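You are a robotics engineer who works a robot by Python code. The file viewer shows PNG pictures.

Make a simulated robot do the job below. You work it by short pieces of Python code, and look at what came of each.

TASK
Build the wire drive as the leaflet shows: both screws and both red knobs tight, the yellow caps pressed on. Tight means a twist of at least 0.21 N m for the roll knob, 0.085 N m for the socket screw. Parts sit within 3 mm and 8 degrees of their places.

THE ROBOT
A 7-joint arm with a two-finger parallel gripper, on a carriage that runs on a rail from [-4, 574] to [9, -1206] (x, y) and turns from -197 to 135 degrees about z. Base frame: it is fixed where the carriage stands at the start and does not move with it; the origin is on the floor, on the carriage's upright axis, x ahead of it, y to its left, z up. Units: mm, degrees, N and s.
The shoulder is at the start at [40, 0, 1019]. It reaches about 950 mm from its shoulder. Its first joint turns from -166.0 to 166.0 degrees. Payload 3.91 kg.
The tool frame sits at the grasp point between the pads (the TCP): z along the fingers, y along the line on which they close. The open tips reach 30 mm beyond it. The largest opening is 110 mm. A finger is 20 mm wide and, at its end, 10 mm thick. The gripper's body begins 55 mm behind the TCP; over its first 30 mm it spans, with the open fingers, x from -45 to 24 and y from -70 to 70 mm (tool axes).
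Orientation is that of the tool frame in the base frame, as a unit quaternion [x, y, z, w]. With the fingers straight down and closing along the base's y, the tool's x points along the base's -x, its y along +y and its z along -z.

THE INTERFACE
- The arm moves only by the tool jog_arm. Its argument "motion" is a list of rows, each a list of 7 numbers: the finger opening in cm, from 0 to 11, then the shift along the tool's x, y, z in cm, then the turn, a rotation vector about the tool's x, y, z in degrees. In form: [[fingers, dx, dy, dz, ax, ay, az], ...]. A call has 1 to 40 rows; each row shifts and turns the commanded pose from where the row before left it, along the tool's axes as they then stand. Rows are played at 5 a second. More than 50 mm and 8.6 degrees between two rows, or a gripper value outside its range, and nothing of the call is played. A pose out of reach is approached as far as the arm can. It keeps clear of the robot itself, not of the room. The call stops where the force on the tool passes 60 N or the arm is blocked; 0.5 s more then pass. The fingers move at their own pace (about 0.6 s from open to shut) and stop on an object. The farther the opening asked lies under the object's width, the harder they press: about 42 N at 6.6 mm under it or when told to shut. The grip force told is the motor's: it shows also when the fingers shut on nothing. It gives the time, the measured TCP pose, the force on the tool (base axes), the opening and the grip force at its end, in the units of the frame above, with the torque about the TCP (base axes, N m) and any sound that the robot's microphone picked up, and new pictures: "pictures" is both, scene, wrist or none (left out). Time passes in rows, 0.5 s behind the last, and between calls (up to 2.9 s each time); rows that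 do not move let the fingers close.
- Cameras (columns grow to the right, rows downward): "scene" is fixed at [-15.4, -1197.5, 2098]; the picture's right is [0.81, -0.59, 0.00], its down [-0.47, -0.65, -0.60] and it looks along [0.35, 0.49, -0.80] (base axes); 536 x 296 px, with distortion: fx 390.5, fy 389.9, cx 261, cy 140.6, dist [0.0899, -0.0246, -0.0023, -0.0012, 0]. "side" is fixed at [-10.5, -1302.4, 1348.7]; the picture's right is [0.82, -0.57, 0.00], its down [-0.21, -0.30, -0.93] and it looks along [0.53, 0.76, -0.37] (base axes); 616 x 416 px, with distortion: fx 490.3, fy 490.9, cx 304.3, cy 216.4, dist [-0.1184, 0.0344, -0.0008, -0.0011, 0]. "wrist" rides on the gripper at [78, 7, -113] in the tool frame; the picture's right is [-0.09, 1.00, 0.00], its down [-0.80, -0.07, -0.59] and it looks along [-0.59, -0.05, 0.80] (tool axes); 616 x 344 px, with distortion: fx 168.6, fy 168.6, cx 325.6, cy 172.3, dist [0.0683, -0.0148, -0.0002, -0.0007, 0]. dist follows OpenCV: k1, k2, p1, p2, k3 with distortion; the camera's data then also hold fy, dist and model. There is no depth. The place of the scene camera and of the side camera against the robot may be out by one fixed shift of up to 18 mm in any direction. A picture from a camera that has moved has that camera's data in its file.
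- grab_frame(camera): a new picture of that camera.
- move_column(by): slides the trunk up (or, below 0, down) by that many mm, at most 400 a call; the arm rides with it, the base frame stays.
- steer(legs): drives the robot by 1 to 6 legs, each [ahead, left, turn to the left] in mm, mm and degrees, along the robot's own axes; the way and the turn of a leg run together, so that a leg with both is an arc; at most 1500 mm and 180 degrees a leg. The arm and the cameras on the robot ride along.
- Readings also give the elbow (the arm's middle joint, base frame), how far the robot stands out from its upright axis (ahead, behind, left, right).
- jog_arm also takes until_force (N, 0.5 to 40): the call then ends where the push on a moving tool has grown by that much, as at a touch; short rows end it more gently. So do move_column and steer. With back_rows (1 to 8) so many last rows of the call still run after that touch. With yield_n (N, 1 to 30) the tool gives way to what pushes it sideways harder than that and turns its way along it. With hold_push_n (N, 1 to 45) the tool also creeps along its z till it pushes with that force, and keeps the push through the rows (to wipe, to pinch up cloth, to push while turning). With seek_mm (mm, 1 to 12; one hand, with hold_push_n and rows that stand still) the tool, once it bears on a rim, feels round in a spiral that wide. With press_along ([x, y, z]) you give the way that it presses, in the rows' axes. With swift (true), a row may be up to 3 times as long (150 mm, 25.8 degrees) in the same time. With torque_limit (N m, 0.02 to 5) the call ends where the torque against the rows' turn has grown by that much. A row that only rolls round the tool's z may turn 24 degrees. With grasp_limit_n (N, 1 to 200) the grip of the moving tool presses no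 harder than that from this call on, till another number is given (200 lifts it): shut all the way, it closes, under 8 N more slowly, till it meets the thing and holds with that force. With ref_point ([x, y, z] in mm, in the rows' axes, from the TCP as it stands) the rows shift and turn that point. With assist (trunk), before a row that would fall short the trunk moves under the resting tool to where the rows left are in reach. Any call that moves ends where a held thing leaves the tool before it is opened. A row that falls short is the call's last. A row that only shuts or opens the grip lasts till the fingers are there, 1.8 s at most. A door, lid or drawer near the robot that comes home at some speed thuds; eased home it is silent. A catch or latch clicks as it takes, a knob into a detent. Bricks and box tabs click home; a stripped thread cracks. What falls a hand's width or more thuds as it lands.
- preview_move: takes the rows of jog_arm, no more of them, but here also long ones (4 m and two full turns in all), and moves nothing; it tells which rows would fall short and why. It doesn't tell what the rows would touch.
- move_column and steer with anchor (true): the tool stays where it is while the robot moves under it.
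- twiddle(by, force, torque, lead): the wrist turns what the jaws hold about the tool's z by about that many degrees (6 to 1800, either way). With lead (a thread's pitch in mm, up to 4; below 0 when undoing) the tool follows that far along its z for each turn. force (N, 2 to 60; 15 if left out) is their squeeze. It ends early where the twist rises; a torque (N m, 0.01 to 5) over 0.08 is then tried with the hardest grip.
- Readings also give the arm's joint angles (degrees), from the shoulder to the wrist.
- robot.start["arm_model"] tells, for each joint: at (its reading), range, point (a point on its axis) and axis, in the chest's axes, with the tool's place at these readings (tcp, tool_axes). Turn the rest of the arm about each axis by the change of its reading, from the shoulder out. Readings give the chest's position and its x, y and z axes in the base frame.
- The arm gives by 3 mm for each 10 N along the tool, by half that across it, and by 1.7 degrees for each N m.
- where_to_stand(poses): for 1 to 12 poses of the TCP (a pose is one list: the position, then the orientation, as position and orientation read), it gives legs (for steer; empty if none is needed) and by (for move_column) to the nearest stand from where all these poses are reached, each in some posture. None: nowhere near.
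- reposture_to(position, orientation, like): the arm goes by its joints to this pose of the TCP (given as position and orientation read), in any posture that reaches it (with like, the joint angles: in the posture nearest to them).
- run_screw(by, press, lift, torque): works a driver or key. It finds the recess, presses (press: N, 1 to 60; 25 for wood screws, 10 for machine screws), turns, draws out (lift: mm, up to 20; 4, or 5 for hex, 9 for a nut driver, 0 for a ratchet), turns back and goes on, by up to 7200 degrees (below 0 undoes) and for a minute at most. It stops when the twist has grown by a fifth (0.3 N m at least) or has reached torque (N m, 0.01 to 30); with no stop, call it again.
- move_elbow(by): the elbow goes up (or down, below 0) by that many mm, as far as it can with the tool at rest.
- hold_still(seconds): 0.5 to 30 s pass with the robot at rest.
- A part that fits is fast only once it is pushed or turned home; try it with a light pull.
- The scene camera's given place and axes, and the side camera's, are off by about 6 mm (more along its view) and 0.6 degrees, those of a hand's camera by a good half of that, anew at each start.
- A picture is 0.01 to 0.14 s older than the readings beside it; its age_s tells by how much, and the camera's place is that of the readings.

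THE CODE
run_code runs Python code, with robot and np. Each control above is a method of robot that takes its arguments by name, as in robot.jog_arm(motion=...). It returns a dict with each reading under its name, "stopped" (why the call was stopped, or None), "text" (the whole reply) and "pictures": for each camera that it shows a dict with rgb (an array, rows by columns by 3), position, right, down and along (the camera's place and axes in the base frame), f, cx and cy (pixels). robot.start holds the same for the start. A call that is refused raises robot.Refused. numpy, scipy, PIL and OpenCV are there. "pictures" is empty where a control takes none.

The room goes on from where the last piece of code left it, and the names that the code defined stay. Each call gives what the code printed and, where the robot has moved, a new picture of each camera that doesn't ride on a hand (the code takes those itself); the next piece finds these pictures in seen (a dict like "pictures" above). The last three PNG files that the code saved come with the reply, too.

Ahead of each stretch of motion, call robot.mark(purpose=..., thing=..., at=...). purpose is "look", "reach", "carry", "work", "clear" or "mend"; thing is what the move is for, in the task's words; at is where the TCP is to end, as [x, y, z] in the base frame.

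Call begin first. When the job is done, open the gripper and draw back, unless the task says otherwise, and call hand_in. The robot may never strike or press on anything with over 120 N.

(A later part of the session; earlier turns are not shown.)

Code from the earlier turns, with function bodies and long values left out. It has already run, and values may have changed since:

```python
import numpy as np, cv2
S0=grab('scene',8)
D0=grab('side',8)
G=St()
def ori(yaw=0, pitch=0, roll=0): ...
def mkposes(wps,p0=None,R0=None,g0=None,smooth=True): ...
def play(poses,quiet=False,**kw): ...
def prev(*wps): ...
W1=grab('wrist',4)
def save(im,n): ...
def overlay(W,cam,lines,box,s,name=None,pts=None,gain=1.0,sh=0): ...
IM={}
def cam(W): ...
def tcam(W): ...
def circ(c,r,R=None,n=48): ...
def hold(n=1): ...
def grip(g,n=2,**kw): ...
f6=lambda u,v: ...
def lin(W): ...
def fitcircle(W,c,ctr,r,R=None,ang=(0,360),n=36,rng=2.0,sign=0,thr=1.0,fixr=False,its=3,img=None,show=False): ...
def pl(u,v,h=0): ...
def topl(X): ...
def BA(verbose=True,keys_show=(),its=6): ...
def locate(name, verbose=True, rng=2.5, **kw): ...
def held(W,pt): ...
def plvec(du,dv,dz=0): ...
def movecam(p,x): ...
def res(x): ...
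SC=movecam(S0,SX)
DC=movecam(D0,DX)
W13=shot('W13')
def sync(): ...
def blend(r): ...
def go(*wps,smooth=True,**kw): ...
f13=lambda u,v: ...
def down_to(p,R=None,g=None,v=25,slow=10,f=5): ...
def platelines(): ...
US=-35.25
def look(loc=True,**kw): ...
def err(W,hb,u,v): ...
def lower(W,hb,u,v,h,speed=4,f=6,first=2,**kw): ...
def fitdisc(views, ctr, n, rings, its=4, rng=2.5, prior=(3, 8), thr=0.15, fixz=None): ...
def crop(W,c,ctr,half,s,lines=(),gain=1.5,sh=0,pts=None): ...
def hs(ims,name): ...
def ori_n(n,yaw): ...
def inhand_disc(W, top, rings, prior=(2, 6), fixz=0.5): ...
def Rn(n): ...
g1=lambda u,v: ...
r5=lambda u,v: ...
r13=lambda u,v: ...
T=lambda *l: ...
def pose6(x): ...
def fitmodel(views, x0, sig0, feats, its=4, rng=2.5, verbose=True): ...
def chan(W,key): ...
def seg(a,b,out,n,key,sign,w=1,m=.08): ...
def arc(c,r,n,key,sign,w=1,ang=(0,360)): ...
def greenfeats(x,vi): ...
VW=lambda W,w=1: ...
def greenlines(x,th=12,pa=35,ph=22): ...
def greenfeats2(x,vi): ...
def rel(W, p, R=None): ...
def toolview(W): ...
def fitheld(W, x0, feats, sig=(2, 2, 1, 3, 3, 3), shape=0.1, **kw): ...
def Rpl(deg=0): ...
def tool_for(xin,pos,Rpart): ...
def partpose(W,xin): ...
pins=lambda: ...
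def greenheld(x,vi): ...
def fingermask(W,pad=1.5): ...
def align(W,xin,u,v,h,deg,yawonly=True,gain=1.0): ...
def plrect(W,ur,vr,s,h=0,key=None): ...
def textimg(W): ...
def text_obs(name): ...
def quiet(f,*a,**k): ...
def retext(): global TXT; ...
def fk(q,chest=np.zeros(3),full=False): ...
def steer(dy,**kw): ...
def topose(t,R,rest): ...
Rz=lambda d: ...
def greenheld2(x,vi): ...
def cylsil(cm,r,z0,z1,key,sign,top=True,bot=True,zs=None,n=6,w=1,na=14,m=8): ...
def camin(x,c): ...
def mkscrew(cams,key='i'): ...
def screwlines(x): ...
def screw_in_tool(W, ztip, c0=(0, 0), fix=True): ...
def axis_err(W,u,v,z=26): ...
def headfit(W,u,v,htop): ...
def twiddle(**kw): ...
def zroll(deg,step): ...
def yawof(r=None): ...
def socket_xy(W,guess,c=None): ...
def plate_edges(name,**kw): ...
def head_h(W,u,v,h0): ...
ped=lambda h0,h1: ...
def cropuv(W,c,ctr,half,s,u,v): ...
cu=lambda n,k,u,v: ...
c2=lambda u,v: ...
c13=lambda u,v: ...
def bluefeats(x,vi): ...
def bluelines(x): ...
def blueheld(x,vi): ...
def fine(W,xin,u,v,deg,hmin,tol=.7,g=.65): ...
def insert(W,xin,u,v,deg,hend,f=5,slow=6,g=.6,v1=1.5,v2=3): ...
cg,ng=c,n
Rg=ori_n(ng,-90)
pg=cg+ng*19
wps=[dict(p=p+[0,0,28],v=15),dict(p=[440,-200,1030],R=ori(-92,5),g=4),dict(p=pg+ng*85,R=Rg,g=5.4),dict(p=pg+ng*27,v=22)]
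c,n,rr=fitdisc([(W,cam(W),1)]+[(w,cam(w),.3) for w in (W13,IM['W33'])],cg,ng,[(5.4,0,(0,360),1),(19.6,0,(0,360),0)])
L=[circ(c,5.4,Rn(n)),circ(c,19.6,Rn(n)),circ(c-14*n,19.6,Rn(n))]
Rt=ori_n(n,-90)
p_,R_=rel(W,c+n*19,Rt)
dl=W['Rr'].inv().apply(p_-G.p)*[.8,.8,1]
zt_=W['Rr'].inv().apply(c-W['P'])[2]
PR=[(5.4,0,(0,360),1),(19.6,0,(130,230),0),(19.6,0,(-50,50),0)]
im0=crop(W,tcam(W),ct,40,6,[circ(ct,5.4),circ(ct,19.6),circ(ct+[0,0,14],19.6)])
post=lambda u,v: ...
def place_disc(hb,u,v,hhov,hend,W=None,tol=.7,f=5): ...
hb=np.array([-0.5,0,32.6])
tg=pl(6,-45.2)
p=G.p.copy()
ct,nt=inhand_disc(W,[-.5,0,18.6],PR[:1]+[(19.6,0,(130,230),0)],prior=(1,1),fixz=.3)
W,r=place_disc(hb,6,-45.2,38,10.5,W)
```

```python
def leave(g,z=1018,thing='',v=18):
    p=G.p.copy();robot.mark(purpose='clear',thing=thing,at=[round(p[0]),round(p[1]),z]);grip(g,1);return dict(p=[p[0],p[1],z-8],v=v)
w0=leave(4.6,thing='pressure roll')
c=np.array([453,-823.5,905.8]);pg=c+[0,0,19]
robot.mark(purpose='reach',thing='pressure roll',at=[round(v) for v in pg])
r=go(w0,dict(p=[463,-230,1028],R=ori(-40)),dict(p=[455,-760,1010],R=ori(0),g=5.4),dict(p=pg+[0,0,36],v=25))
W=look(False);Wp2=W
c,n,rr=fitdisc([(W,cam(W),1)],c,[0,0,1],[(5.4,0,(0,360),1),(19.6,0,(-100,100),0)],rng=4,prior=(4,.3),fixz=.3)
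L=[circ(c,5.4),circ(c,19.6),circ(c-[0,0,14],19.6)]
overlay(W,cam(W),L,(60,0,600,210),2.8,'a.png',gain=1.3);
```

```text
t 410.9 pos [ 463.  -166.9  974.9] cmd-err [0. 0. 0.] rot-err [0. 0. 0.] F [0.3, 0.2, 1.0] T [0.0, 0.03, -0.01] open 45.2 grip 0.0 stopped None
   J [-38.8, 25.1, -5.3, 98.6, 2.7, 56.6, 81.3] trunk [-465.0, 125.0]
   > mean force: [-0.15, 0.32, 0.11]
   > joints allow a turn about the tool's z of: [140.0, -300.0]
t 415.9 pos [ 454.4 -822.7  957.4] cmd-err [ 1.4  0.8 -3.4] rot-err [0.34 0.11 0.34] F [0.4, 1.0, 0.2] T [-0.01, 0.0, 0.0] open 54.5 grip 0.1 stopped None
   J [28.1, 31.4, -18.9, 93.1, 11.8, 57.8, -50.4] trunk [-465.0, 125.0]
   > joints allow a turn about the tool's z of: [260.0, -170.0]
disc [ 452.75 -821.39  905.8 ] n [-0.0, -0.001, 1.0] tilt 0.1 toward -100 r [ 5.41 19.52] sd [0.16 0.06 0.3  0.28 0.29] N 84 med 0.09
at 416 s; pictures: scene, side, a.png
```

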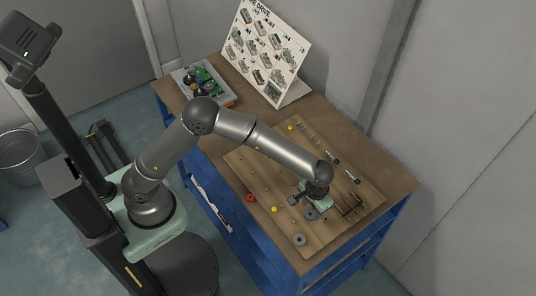

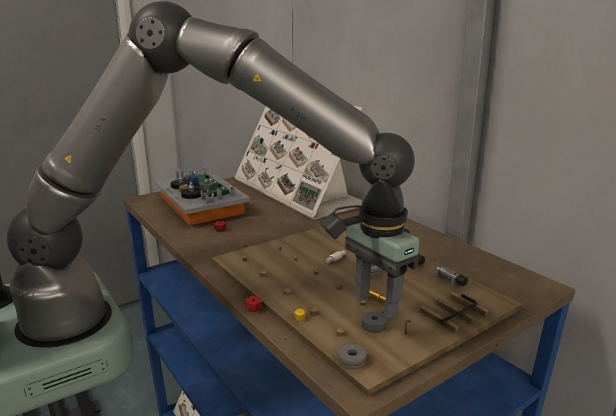

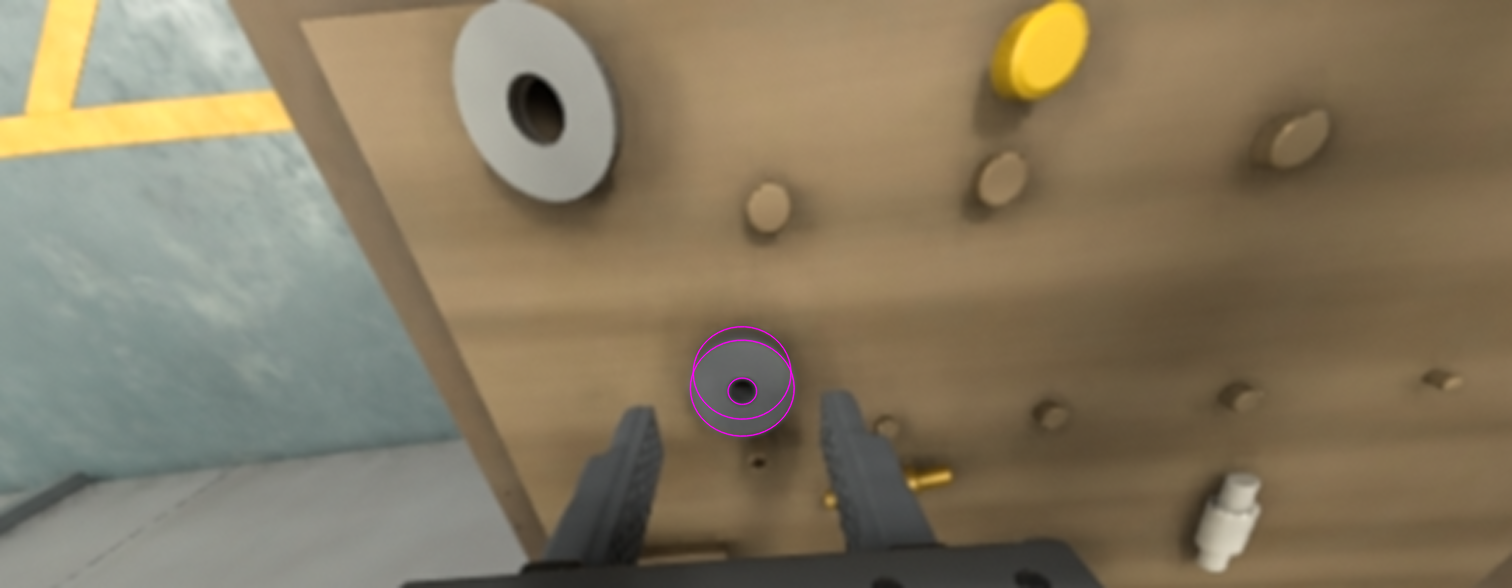

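```python
def pick_flat(W,c,yaw,g,zt,rings,force=25):
    p_,R_=rel(W,np.array(c)+[0,0,zt],ori(yaw));p_=G.p+(p_-G.p)*[.8,.8,1]
    r=down_to(p_,R_,v=11,slow=9,g=g)
    if r['stopped']: return None,None
    r=grip(0,3,grasp_limit_n=force);W=look(False);z=W['P'][2]-c[2]
    ct,nt=inhand_disc(W,[0,0,z],rings,prior=(2,.5),fixz=.3);return W,ct
W,ct=pick_flat(W,c,0,5.1,19,PR)
im0=crop(W,tcam(W),ct,40,7,[circ(ct,5.4),circ(ct,19.6),circ(ct+[0,0,14],19.6)])
assert abs(G.last['opening']-38.6)<1.5 and np.abs(ct[:2]).max()<3
hb=ct+[0,0,14];tg=pl(6,45)
robot.mark(purpose='carry',thing='pressure roll',at=[round(tg[0]),round(tg[1]),975])
p=G.p.copy()
r=go(dict(p=p+[-1,0,38],v=16),dict(p=[452,-720,1015],R=ori(5)),dict(p=[465,-140,1030],R=ori(40)),dict(p=tg+[0,0,hb[2]+54],R=ori(41.5),v=22))
W,r=place_disc(hb,6,45,38,10.8)
hs([im0,crop(W,tcam(W),ct,70,6,[circ(ct,5.4),circ(ct,19.6)],gain=1.4)],'a.png')
```

```text
t 418.0 pos [ 451.4 -821.6  926.2] cmd-err [-1.23  0.34  0.13] rot-err [ 0.01 -0.15 -0.05] F [0.2, 0.2, 0.8] T [0.0, 0.01, 0.03] open 50.7 grip 0.0 stopped None
   J [27.3, 33.5, -19.9, 95.7, 13.5, 53.0, -51.3] trunk [-465.0, 125.0]
   > joints allow a turn about the tool's z of: [260.0, -180.0]
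t 419.3 pos [ 451.4 -821.7  926.3] cmd-err [-1.23  0.24  0.23] rot-err [ 0.01 -0.15 -0.05] F [0.2, 0.2, -0.2] T [-0.01, 0.0, -0.05] open 37.2 grip 24.5 stopped None
   J [27.3, 33.5, -19.9, 95.7, 13.5, 53.0, -51.3] trunk [-465.0, 125.0]
   > mean force: [0.03, 0.07, 0.82]
   > joints allow a turn about the tool's z of: [260.0, -180.0]
disc [ -1.27   0.06 -21.36] n [0.0, -0.003, 1.0] tilt 0.2 toward -88 r [ 5.41 19.63 19.77] sd [0.2  0.06 0.3  0.45 0.4 ] N 86 med 0.09
  in tool: top [-1.27 -0.06 21.36] axis [-0.0, -0.003, 1.0]
t 424.9 pos [ 469.8  -76.8 1019.3] cmd-err [0.75 0.63 0.26] rot-err [-0.11 -0.04  0.08] F [0.1, -0.7, -1.3] T [0.0, -0.04, -0.01] open 36.2 grip 25.4 stopped None
   J [-36.1, 31.4, 8.4, 81.0, -5.0, 67.9, 4.3] trunk [-465.0, 125.0]
   > joints allow a turn about the tool's z of: [210.0, -210.0]
W74 {(0, 1): 26, (0, -1): 22, (1, 1): 11, (1, -1): 9}
   text marks 3
W74 fix [ 0.39 -0.09 -0.57  0.01 -0.   -0.05] med 0.06 true [ 470.07  -77.12 1018.81] true-cmd [ 0.77  0.1  -0.32] [-0.07 -0.08  0.04]
  held pt in plate frame [ 8.   46.17 53.77] off [2.   1.17]
t 426.0 pos [ 468.7  -79.6 1003.4] cmd-err [ 1.05 -1.54 -1.45] rot-err [-0.14 -0.17  0.05] F [-0.2, -0.8, -2.2] T [-0.02, -0.02, 0.02] open 36.2 grip 25.3 stopped None
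   J [-36.0, 31.8, 8.4, 83.0, -5.1, 65.6, 4.3] trunk [-465.0, 125.0]
   > joints allow a turn about the tool's z of: [210.0, -210.0]
W75 {(0, 1): 22, (0, -1): 22, (1, 1): 10, (1, -1): 9}
   text marks 3
W75 fix [ 0.13  0.14 -0.27  0.02  0.02 -0.02] med 0.04 true [ 468.7   -79.31 1003.39] true-cmd [ 1.05 -1.25 -1.46] [-0.07 -0.09  0.07]
  held pt in plate frame [ 6.76 43.9  38.35] off [ 0.76 -1.1 ]
t 426.5 pos [ 466.8  -77.6 1002.2] cmd-err [-0.4  -0.28 -1.3 ] rot-err [-0.18 -0.07  0.16] F [0.5, -0.5, -0.4] T [0.01, 0.01, 0.0] open 36.2 grip 25.0 stopped None
   J [-36.1, 31.8, 8.4, 83.1, -5.1, 65.5, 4.4] trunk [-465.0, 125.0]
   > joints allow a turn about the tool's z of: [210.0, -210.0]
W76 {(0, 1): 22, (0, -1): 22, (1, 1): 10, (1, -1): 9}
   text marks 3
W76 fix [ 0.28 -0.24 -0.07  0.09  0.05 -0.09] med 0.05 true [ 467.8   -78.64 1003.04] true-cmd [ 0.61 -1.32 -0.46] [-0.09 -0.11  0.07]
  held pt in plate frame [ 5.84 44.51 38.  ] off [-0.16 -0.49]
t 429.1 pos [467.7 -76.8 975.7] cmd-err [ 0.39  0.23 -0.6 ] rot-err [-0.2  -0.32  0.05] F [-0.9, 0.1, 1.2] T [0.02, -0.02, -0.01] open 36.2 grip 25.6 stopped None
   J [-36.2, 33.2, 8.3, 85.0, -5.4, 62.1, 4.7] trunk [-465.0, 125.0]
   > joints allow a turn about the tool's z of: [210.0, -210.0]
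W77 {(0, 1): 22, (0, -1): 21, (1, 1): 10, (1, -1): 6}
   text marks 3
W77 fix [-0.29 -0.9   0.94  0.12  0.1  -0.05] med 0.06 true [467.7  -78.18 977.08] true-cmd [ 0.39 -1.15  0.78] [-0.03 -0.18  0.06]
  held pt in plate frame [ 5.75 45.   12.05] off [-0.25 -0.  ]
at 429 s; pictures: scene, side, a.png
```

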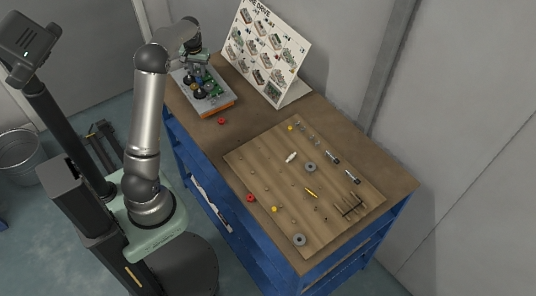

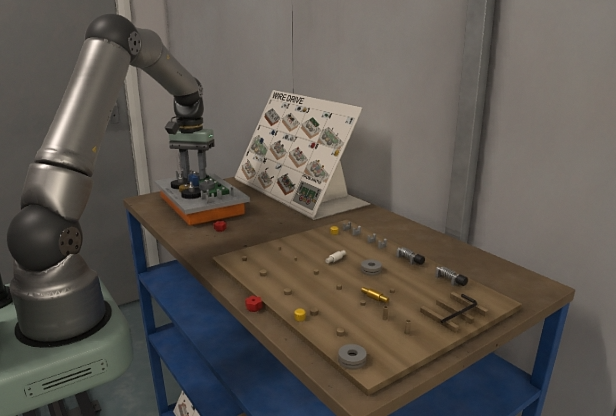

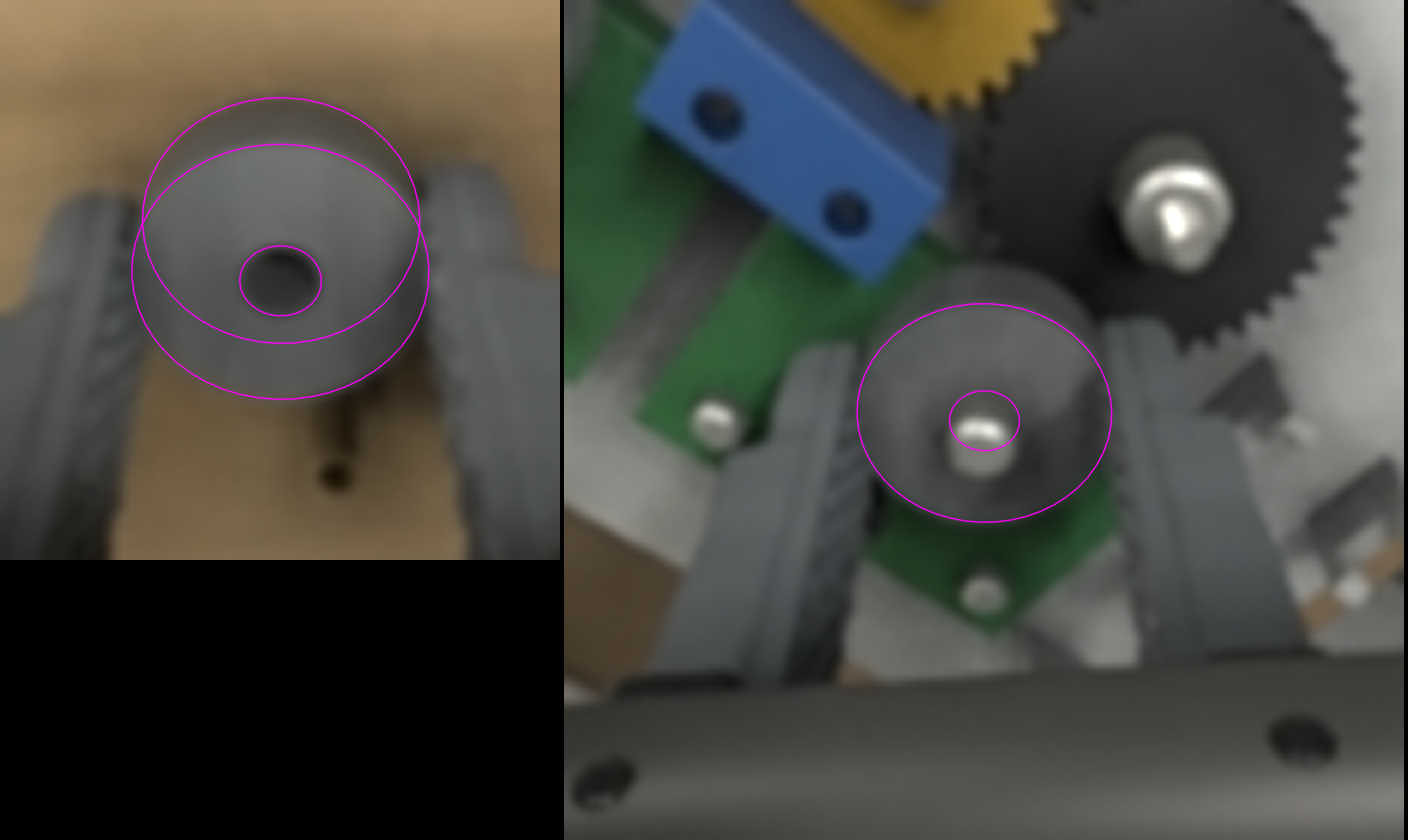

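```python
w0=leave(4.4,thing='pressure roll')
c=np.array([575.5,-677,905]);pg=c+[0,0,19.5]
robot.mark(purpose='reach',thing='drive roll',at=[round(v) for v in pg])
r=go(w0,dict(p=[478,-140,1028],R=ori(35)),dict(p=[565,-620,1010],R=ori(0),g=5.7),dict(p=pg+[0,0,36],R=ori(-3),v=25))
W=look(False);Wd2=W
DRr=[(7.2,0,(0,360),1),(21,0,(-100,100),0)]
c,n,rr=fitdisc([(W,cam(W),1),(W1,cam(W1),.3)],c,[0,0,1],DRr,rng=4,prior=(4,.3),fixz=2)
L=[circ(c,rr[0]),circ(c,rr[1]),circ(c-[0,0,14],rr[1])]
hs([crop(W,cam(W),c,36,9,L,1.3),overlay(W,cam(W),[],(60,0,600,210),1.6,gain=1.3)],'a.png')
```

```text
t 429.7 pos [467.3 -77.2 974.9] cmd-err [-0.01 -0.17 -1.4 ] rot-err [-0.1  -0.28  0.05] F [-0.3, 0.4, -0.6] T [0.0, 0.01, 0.02] open 44.4 grip 0.0 stopped None
   J [-36.2, 33.3, 8.3, 85.1, -5.4, 61.9, 4.7] trunk [-465.0, 125.0]
   > mean force: [-0.36, 0.07, 0.43]
   > joints allow a turn about the tool's z of: [210.0, -210.0]
t 434.4 pos [ 573.1 -679.   960.9] cmd-err [-2.4 -2.   0.4] rot-err [0.12 0.23 0.14] F [0.2, 0.7, 0.0] T [-0.03, 0.03, -0.01] open 57.1 grip 0.0 stopped None
   J [14.8, 34.1, -11.4, 86.4, 7.4, 60.4, -24.5] trunk [-465.0, 125.0]
   > joints allow a turn about the tool's z of: [230.0, -190.0]
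disc [ 573.27 -678.34  905.61] n [0.001, 0.001, 1.0] tilt 0.1 toward 41 r [ 7.4  19.74] sd [0.14 0.06 0.26 0.28 0.28] N 171 med 0.08
at 434 s; pictures: scene, side, a.png
```

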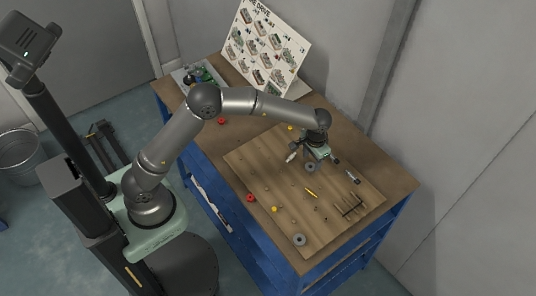

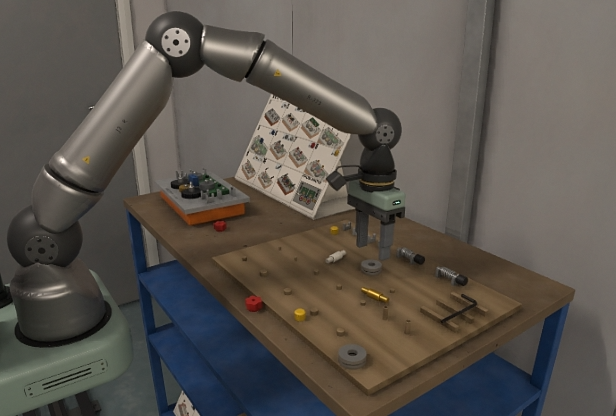

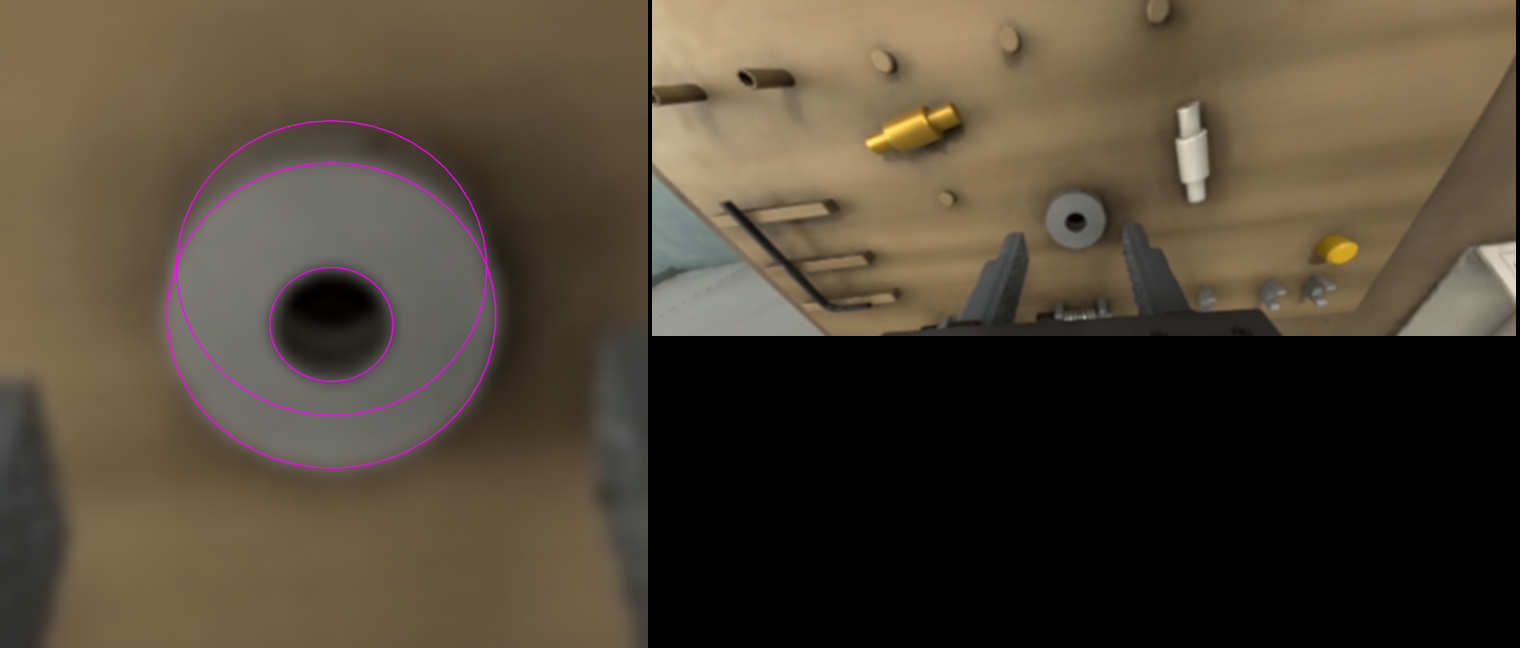

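```python
DR=[(7.4,0,(0,360),1),(19.75,0,(130,230),0),(19.75,0,(-50,50),0)]
W,ct=pick_flat(W,c,-3.4,5.2,18.3,DR)
im0=crop(W,tcam(W),ct,40,7,[circ(ct,7.4),circ(ct,19.75),circ(ct+[0,0,14],19.75)])
assert abs(G.last['opening']-38.2)<2.5 and np.abs(ct[:2]).max()<3 and ct[2]<21
hb=ct+[0,0,14];tg=pl(US,45)
robot.mark(purpose='carry',thing='drive roll',at=[round(tg[0]),round(tg[1]),975])
p=G.p.copy()
r=go(dict(p=p+[-1,0,35],v=16),dict(p=[550,-590,1015]),dict(p=[435,-140,1030]),dict(p=tg+[0,0,hb[2]+52],R=ori(-3.4),v=22))
W,r=place_disc(hb,US,45,30,10.5)
hs([im0,crop(W,tcam(W),ct,70,6,[circ(ct,7.4),circ(ct,19.75)],gain=1.4)],'a.png')
```

```text
t 436.6 pos [ 575.1 -676.9  922.3] cmd-err [ 0.51 -0.   -0.78] rot-err [-0.05 -0.2  -0.27] F [0.3, -0.3, 1.0] T [0.02, -0.01, 0.0] open 51.8 grip 0.0 stopped None
   J [14.7, 36.5, -11.2, 89.0, 8.0, 54.9, -23.7] trunk [-465.0, 125.0]
   > joints allow a turn about the tool's z of: [230.0, -190.0]
t 437.9 pos [ 575.  -676.8  922.2] cmd-err [ 0.41  0.1  -0.88] rot-err [-0.05 -0.2  -0.27] F [0.4, -0.1, -0.3] T [0.0, -0.04, 0.01] open 38.8 grip 24.9 stopped None
   J [14.7, 36.5, -11.2, 89.1, 8.0, 54.8, -23.7] trunk [-465.0, 125.0]
   > mean force: [0.0, 0.23, 0.18]
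   > joints allow a turn about the tool's z of: [230.0, -190.0]
disc [  0.68   0.05 -17.11] n [-0.007, 0.004, 1.0] tilt 0.4 toward 148 r [ 7.37 19.72 19.99] sd [0.2  0.06 0.3  0.57 0.41] N 86 med 0.10
  in tool: top [ 0.68 -0.05 17.11] axis [0.007, 0.004, 1.0]
t 443.2 pos [ 428.8  -76.6 1011.2] cmd-err [ 0.93 -1.64 -1.58] rot-err [-0.24 -0.34 -0.38] F [-0.3, -1.3, -2.0] T [-0.01, 0.0, -0.01] open 38.8 grip 24.2 stopped None
   J [-42.0, 27.3, 3.6, 88.9, -2.2, 63.9, 50.8] trunk [-465.0, 125.0]
   > joints allow a turn about the tool's z of: [170.0, -260.0]
W80 {(1, 1): 18, (1, -1): 22}
   text marks 5
W80 fix [-0.19  0.08 -0.29  0.01  0.07  0.02] med 0.06 true [ 429.17  -76.47 1011.17] true-cmd [ 1.11 -1.18 -1.3 ] [-0.18 -0.21 -0.32]
  held pt in plate frame [-34.39  43.4   50.39] off [ 0.86 -1.6 ]
t 444.5 pos [429.1 -74.  992.4] cmd-err [ 1.65 -0.03 -1.18] rot-err [-0.19 -0.27  0.04] F [0.4, -0.6, -1.1] T [0.02, 0.02, 0.0] open 38.8 grip 24.5 stopped None
   J [-42.2, 28.4, 3.7, 90.0, -2.4, 61.6, 50.7] trunk [-465.0, 125.0]
   > joints allow a turn about the tool's z of: [170.0, -260.0]
W81 {(1, 1): 17, (1, -1): 19}
   text marks 5
W81 fix [-0.12  0.16  0.23 -0.01  0.15  0.06] med 0.06 true [428.35 -73.85 992.97] true-cmd [ 0.9   0.12 -0.61] [-0.18 -0.08  0.15]
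  held pt in plate frame [-35.43  45.96  32.18] off [-0.18  0.96]
t 445.1 pos [427.7 -74.8 991.5] cmd-err [ 0.17 -0.2  -0.58] rot-err [-0.19 -0.27  0.04] F [1.1, -0.8, -1.8] T [-0.01, -0.01, -0.02] open 38.8 grip 25.0 stopped None
   J [-42.2, 28.4, 3.7, 90.3, -2.4, 61.3, 50.7] trunk [-465.0, 125.0]
   > joints allow a turn about the tool's z of: [170.0, -260.0]
W82 {(1, 1): 17, (1, -1): 15}
   text marks 5
W82 fix [ 0.25  0.51 -0.26 -0.01 -0.    0.03] med 0.06 true [427.79 -74.51 991.65] true-cmd [ 0.26  0.09 -0.43] [-0.15 -0.21  0.1 ]
  held pt in plate frame [-35.88  45.29  30.87] off [-0.63  0.29]
t 447.8 pos [429.1 -74.7 973. ] cmd-err [1.2  0.1  1.29] rot-err [-0.19 -0.27  0.04] F [0.5, -0.8, 0.0] T [0.0, -0.01, 0.01] open 38.8 grip 24.4 stopped stopped in row 9: the force on the tool changed by as much as was asked; the commanded pose now lies on the row's line, as far along as the tool got
   J [-42.2, 29.6, 3.7, 91.5, -2.5, 58.9, 50.8] trunk [-465.0, 125.0]
   > joints allow a turn about the tool's z of: [170.0, -260.0]
   > stopped in row 9: the force on the tool changed by as much as was asked; the commanded pose now lies on the row's line, as far along as the tool got
W83 {(1, 1): 17, (1, -1): 16}
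   text marks 5
W83 fix [-0.38 -0.18 -0.42  0.01  0.01  0.02] med 0.04 true [428.41 -74.31 973.03] true-cmd [-0.69  0.39  0.03] [0.01 0.05 0.08]
  held pt in plate frame [-35.27  45.52  12.25] off [-0.02  0.52]
at 448 s; pictures: scene, side, a.png
```

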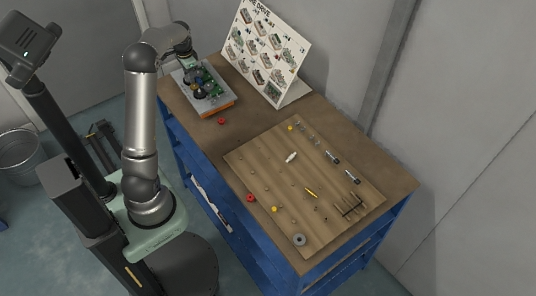

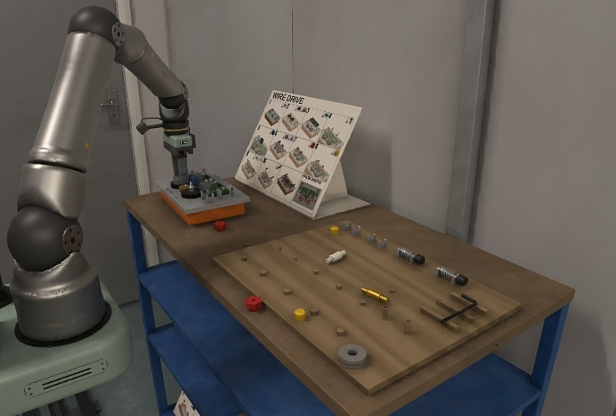

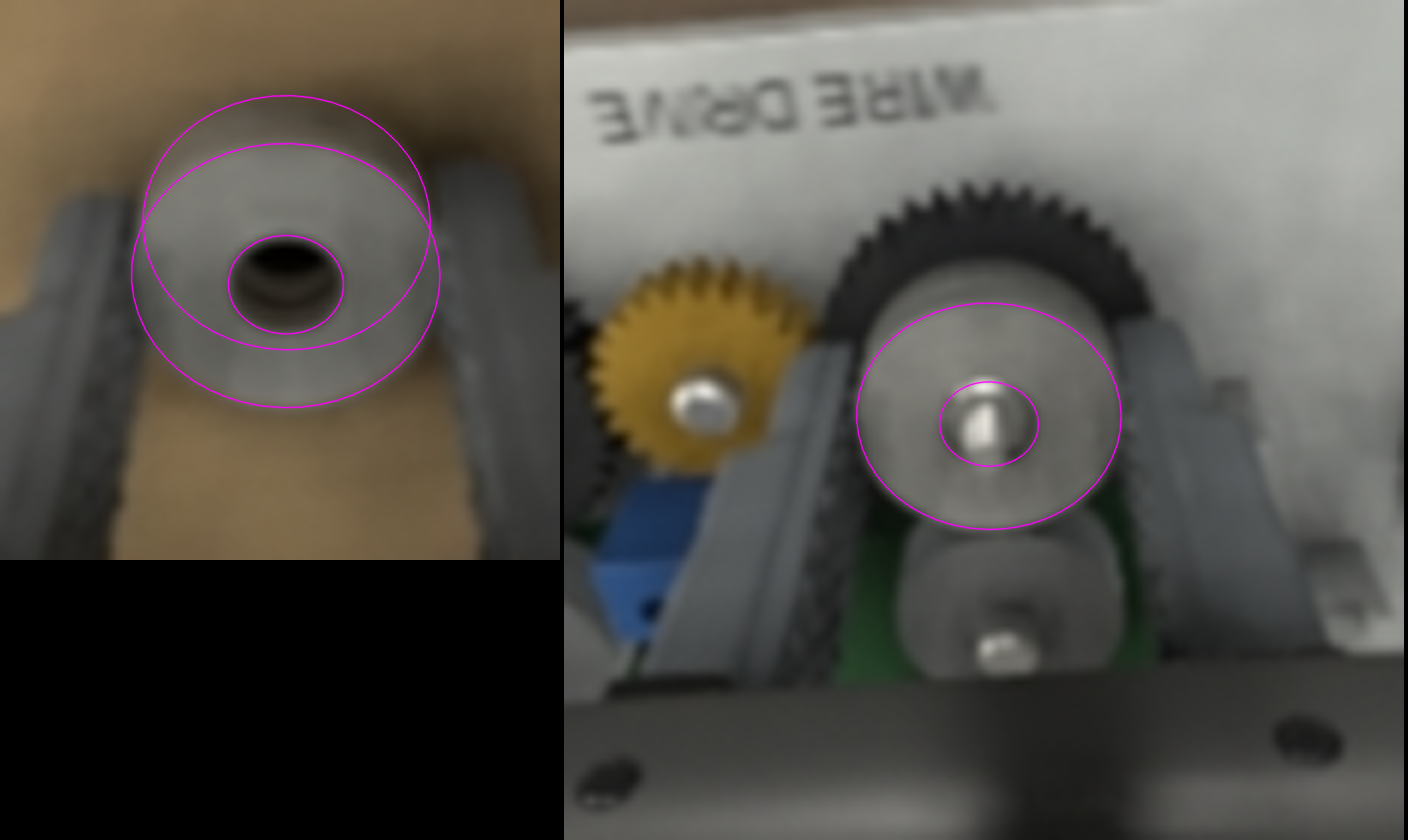

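```python
c,n,rr=fitdisc([(Wp2,cam(Wp2),1)],[368,-870,905.7],[0,0,1],[(7.4,0,(0,360),1),(19.75,0,(0,360),0)],rng=5,prior=(4,.2),fixz=.2)
w0=leave(4.55,thing='drive roll');pg=c+[0,0,18.3]
robot.mark(purpose='reach',thing='drive roll',at=[round(v) for v in pg])
r=go(w0,dict(p=[435,-150,1028]),dict(p=[420,-520,1020],g=5.5),dict(p=[376,-820,1000],g=5.6),dict(p=pg+[0,0,34],v=25))
W=look(False);Wd1=W
c,n,rr=fitdisc([(W,cam(W),1)],c,[0,0,1],[(7.4,0,(0,360),1),(19.75,0,(-100,100),0)],rng=3,prior=(3,.3),fixz=.3)
im1=overlay(W,cam(W),[circ(c,7.4),circ(c,19.75)],(160,0,600,210),1.6,gain=1.3)
W,ct=pick_flat(W,c,-3.4,5.2,18.5,DR)
im0=crop(W,tcam(W),ct,40,7,[circ(ct,7.4),circ(ct,19.75),circ(ct+[0,0,14],19.75)])
assert abs(G.last['opening']-38.2)<2.5 and np.abs(ct[:2]).max()<3 and ct[2]<21.5
hb=ct+[0,0,14];tg=pl(US,-45)
robot.mark(purpose='carry',thing='drive roll',at=[round(tg[0]),round(tg[1]),975])
p=G.p.copy()
r=go(dict(p=p+[1,0,35],v=16),dict(p=[385,-790,1010]),dict(p=[420,-500,1025]),dict(p=[422,-225,1028]),dict(p=tg+[0,0,hb[2]+52],R=ori(-3.4),v=22))
W,r=place_disc(hb,US,-45,30,10.5)
hs([im0,crop(W,tcam(W),ct,70,6,[circ(ct,7.4),circ(ct,19.75)],gain=1.4)],'a.png');save(im1,'b.png')
```

```text
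disc [ 368.34 -869.02  905.7 ] n [-0.001, 0.001, 1.0] tilt 0.0 toward 134 r [ 7.43 19.88] sd [0.03 0.07 0.2  0.19 0.19] N 111 med 0.10
t 448.4 pos [429.1 -74.7 973. ] cmd-err [0. 0. 0.] rot-err [0. 0. 0.] F [-0.5, 0.1, -0.5] T [0.0, 0.0, 0.02] open 45.7 grip 0.1 stopped None
   J [-42.2, 29.6, 3.7, 91.5, -2.5, 58.9, 50.8] trunk [-465.0, 125.0]
   > mean force: [0.25, -0.1, 0.4]
   > joints allow a turn about the tool's z of: [170.0, -260.0]
t 454.2 pos [ 365.5 -869.6  954.7] cmd-err [-2.84 -0.58 -3.3 ] rot-err [ 0.34 -0.01 -0.23] F [-0.1, -0.2, -0.5] T [-0.01, 0.0, 0.05] open 54.8 grip 0.0 stopped None
   J [30.9, 29.1, -28.1, 99.8, 16.5, 55.0, -61.2] trunk [-465.0, 125.0]
   > joints allow a turn about the tool's z of: [270.0, -170.0]
disc [ 368.04 -869.16  905.7 ] n [-0.002, -0.0, 1.0] tilt 0.1 toward -179 r [ 7.36 19.93] sd [0.17 0.06 0.3  0.3  0.28] N 86 med 0.00
t 456.1 pos [ 368.7 -867.4  925.4] cmd-err [-0.03  1.94 -0.69] rot-err [-0.18  0.13 -0.1 ] F [-0.4, 0.7, 0.9] T [0.0, -0.04, 0.01] open 51.9 grip 0.0 stopped None
   J [31.2, 31.3, -27.1, 101.4, 17.4, 51.2, -61.5] trunk [-465.0, 125.0]
   > joints allow a turn about the tool's z of: [270.0, -170.0]
t 457.3 pos [ 369.  -867.6  925.7] cmd-err [ 0.27  1.74 -0.39] rot-err [-0.06  0.24  0.36] F [-0.6, 0.8, 0.2] T [0.02, 0.0, 0.02] open 39.3 grip 22.9 stopped None
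   J [31.2, 31.5, -27.0, 101.0, 17.2, 51.6, -61.7] trunk [-465.0, 125.0]
   > mean force: [-0.26, 0.16, 0.24]
   > joints allow a turn about the tool's z of: [270.0, -170.0]
disc [ -0.16   0.04 -20.51] n [-0.002, 0.005, 1.0] tilt 0.3 toward 107 r [ 7.4  19.89 20.02] sd [0.2  0.07 0.3  0.46 0.44] N 86 med 0.10
  in tool: top [-0.16 -0.04 20.51] axis [0.002, 0.005, 1.0]
t 462.7 pos [ 420.6 -165.  1015.4] cmd-err [-1.89 -0.2  -0.79] rot-err [0.   0.11 0.19] F [0.4, 0.3, -0.7] T [-0.01, -0.03, -0.02] open 39.3 grip 22.2 stopped None
   J [-35.5, 17.9, 2.8, 102.4, -0.9, 59.7, 42.5] trunk [-465.0, 125.0]
   > joints allow a turn about the tool's z of: [140.0, -270.0]
W86 {(1, 1): 21, (1, -1): 13}
   text marks 5
W86 fix [ 0.83  0.21  0.21  0.08 -0.03  0.04] med 0.05 true [ 421.42 -164.92 1016.23] true-cmd [-0.44 -0.06  0.3 ] [0.11 0.04 0.19]
  held pt in plate frame [-36.2  -45.16  52.04] off [-0.95 -0.16]
t 464.1 pos [ 422.1 -164.9  994.3] cmd-err [-0.53 -0.12 -1.09] rot-err [0.   0.08 0.13] F [0.1, 0.0, -0.8] T [-0.01, 0.01, -0.02] open 39.3 grip 22.3 stopped None
   J [-35.4, 19.5, 2.8, 104.1, -1.1, 56.5, 42.6] trunk [-465.0, 125.0]
   > joints allow a turn about the tool's z of: [140.0, -270.0]
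W87 {(1, 1): 21, (1, -1): 14}
   text marks 5
W87 fix [ 0.07 -0.28 -0.16  0.03  0.02  0.04] med 0.06 true [ 421.67 -164.89  993.83] true-cmd [-0.96 -0.11 -1.56] [0.06 0.04 0.2 ]
  held pt in plate frame [-35.95 -45.15  29.64] off [-0.7  -0.15]
t 464.6 pos [ 423.3 -165.6  993.6] cmd-err [ 0.22 -0.89 -1.15] rot-err [0.   0.08 0.13] F [0.1, 0.5, -1.3] T [0.02, 0.01, 0.02] open 39.3 grip 22.9 stopped None
   J [-35.3, 19.4, 2.8, 104.0, -1.0, 56.6, 42.4] trunk [-465.0, 125.0]
   > joints allow a turn about the tool's z of: [140.0, -270.0]
W88 {(1, 1): 19, (1, -1): 14}
   text marks 5
W88 fix [-0.46 -0.24  0.16  0.1   0.04  0.02] med 0.08 true [ 422.68 -165.69  994.36] true-cmd [-0.4  -0.98 -0.38] [0.12 0.09 0.19]
  held pt in plate frame [-34.92 -45.85  30.18] off [ 0.33 -0.85]
t 466.1 pos [ 423.9 -164.5  989.1] cmd-err [ 0.98 -0.31 14.03] rot-err [-0.   -0.04  0.13] F [-0.3, 0.8, -0.6] T [-0.02, 0.0, 0.02] open 39.3 grip 22.0 stopped stopped in row 5: the force on the tool changed by as much as was asked; the commanded pose now lies on the row's line, as far along as the tool got
   J [-35.3, 20.0, 2.8, 104.0, -1.1, 56.1, 42.5] trunk [-465.0, 125.0]
   > joints allow a turn about the tool's z of: [140.0, -260.0]
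   > stopped in row 5: the force on the tool changed by as much as was asked; the commanded pose now lies on the row's line, as far along as the tool got
W89 {(1, 1): 21, (1, -1): 14}
   text marks 5
W89 fix [-0.47 -0.24  0.26  0.04  0.05  0.03] med 0.06 true [ 424.24 -164.47  989.74] true-cmd [0.34 0.03 0.64] [0.1  0.02 0.08]
  held pt in plate frame [-33.38 -44.55  25.55] off [1.87 0.45]
at 466 s; pictures: scene, side, a.png, b.png
```

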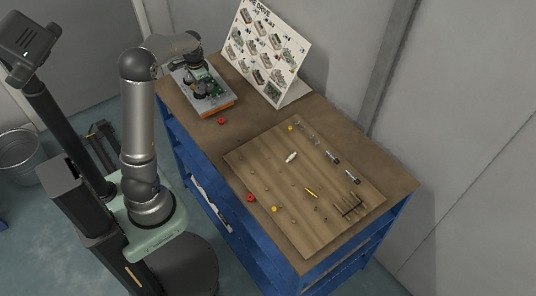

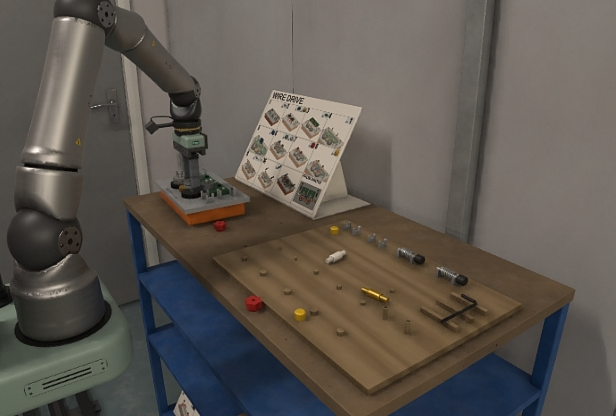

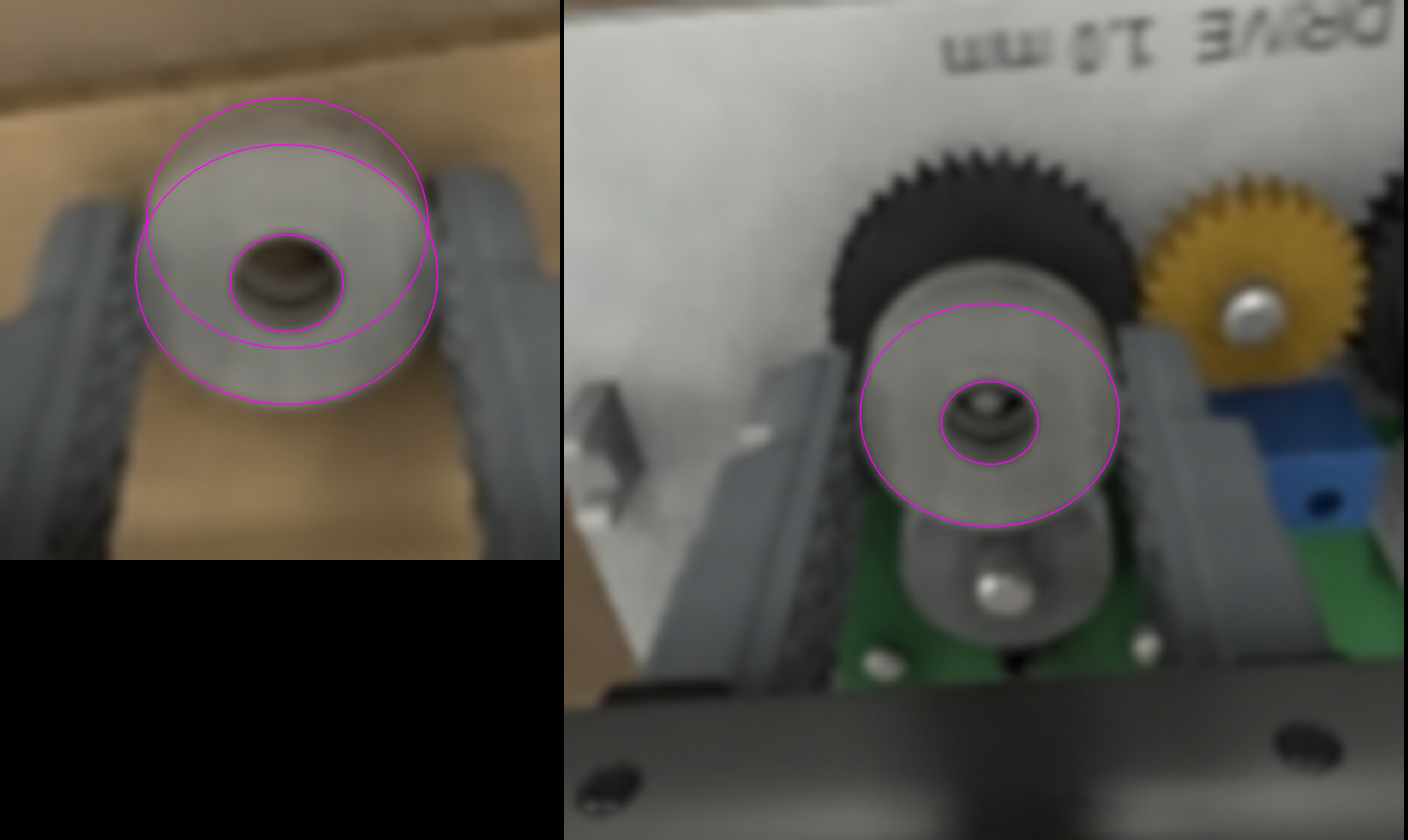

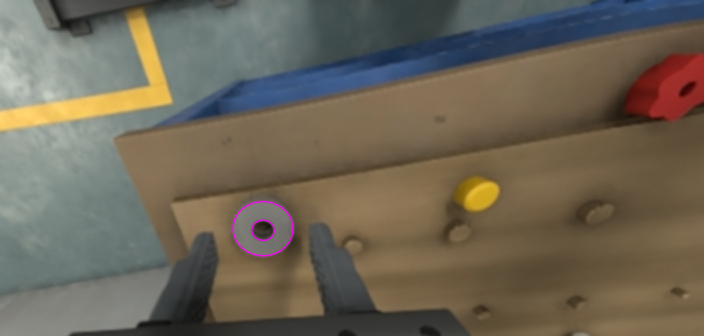

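```python
d,h0=err(W,hb,US,-45);p=G.p+plvec(*(.8*d))
r=play(mkposes([dict(p=p+[0,0,0.3],n=1),dict(p=p+[0,0,-4],v=2),dict(p=p+[0,0,10.3-h0],v=3)],smooth=False),until_force=6)
W=look();err(W,hb,US,-45)
hs([crop(W,tcam(W),ct,70,6,[circ(ct,7.4),circ(ct,19.75)],gain=1.4)],'a.png')
kb=np.array([432,-302,898.]);kb2=np.array([331,-648,895.])
hs([crop(IM[n_],cam(IM[n_]),kb,30,7,gain=1.3) for n_ in('W1','W33','W19')]+[crop(Wd1,cam(Wd1),kb2,40,5,gain=1.3)],'b.png')
hs([crop(D0,DC,kb,14,16,gain=1.5),crop(D0,DC,kb2,14,16,gain=1.5),crop(S0,SC,kb2,10,22,gain=1.5)],'c.png')
```

```text
held pt in plate frame [-33.38 -44.55  25.55] off [1.87 0.45]
t 468.6 pos [ 421.9 -163.2  976.1] cmd-err [-0.48  1.57  2.25] rot-err [0.   0.11 0.  ] F [0.2, 0.1, 0.9] T [-0.03, -0.03, 0.01] open 39.3 grip 22.8 stopped stopped in row 8: the force on the tool changed by as much as was asked; the commanded pose now lies on the row's line, as far along as the tool got
   J [-35.4, 20.9, 2.8, 105.1, -1.2, 54.1, 42.7] trunk [-465.0, 125.0]
   > joints allow a turn about the tool's z of: [180.0, -260.0]
   > stopped in row 8: the force on the tool changed by as much as was asked; the commanded pose now lies on the row's line, as far along as the tool got
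W90 {(1, 1): 18, (1, -1): 14}
   text marks 5
W90 fix [ 0.66 -0.64  0.37  0.06 -0.01  0.05] med 0.06 true [ 422.39 -164.37  976.07] true-cmd [ 0.49 -1.17 -0.03] [ 0.1  -0.03  0.07]
  held pt in plate frame [-35.26 -44.56  11.88] off [-0.01  0.44]
at 469 s; pictures: scene, side, a.png, b.png, c.png
```

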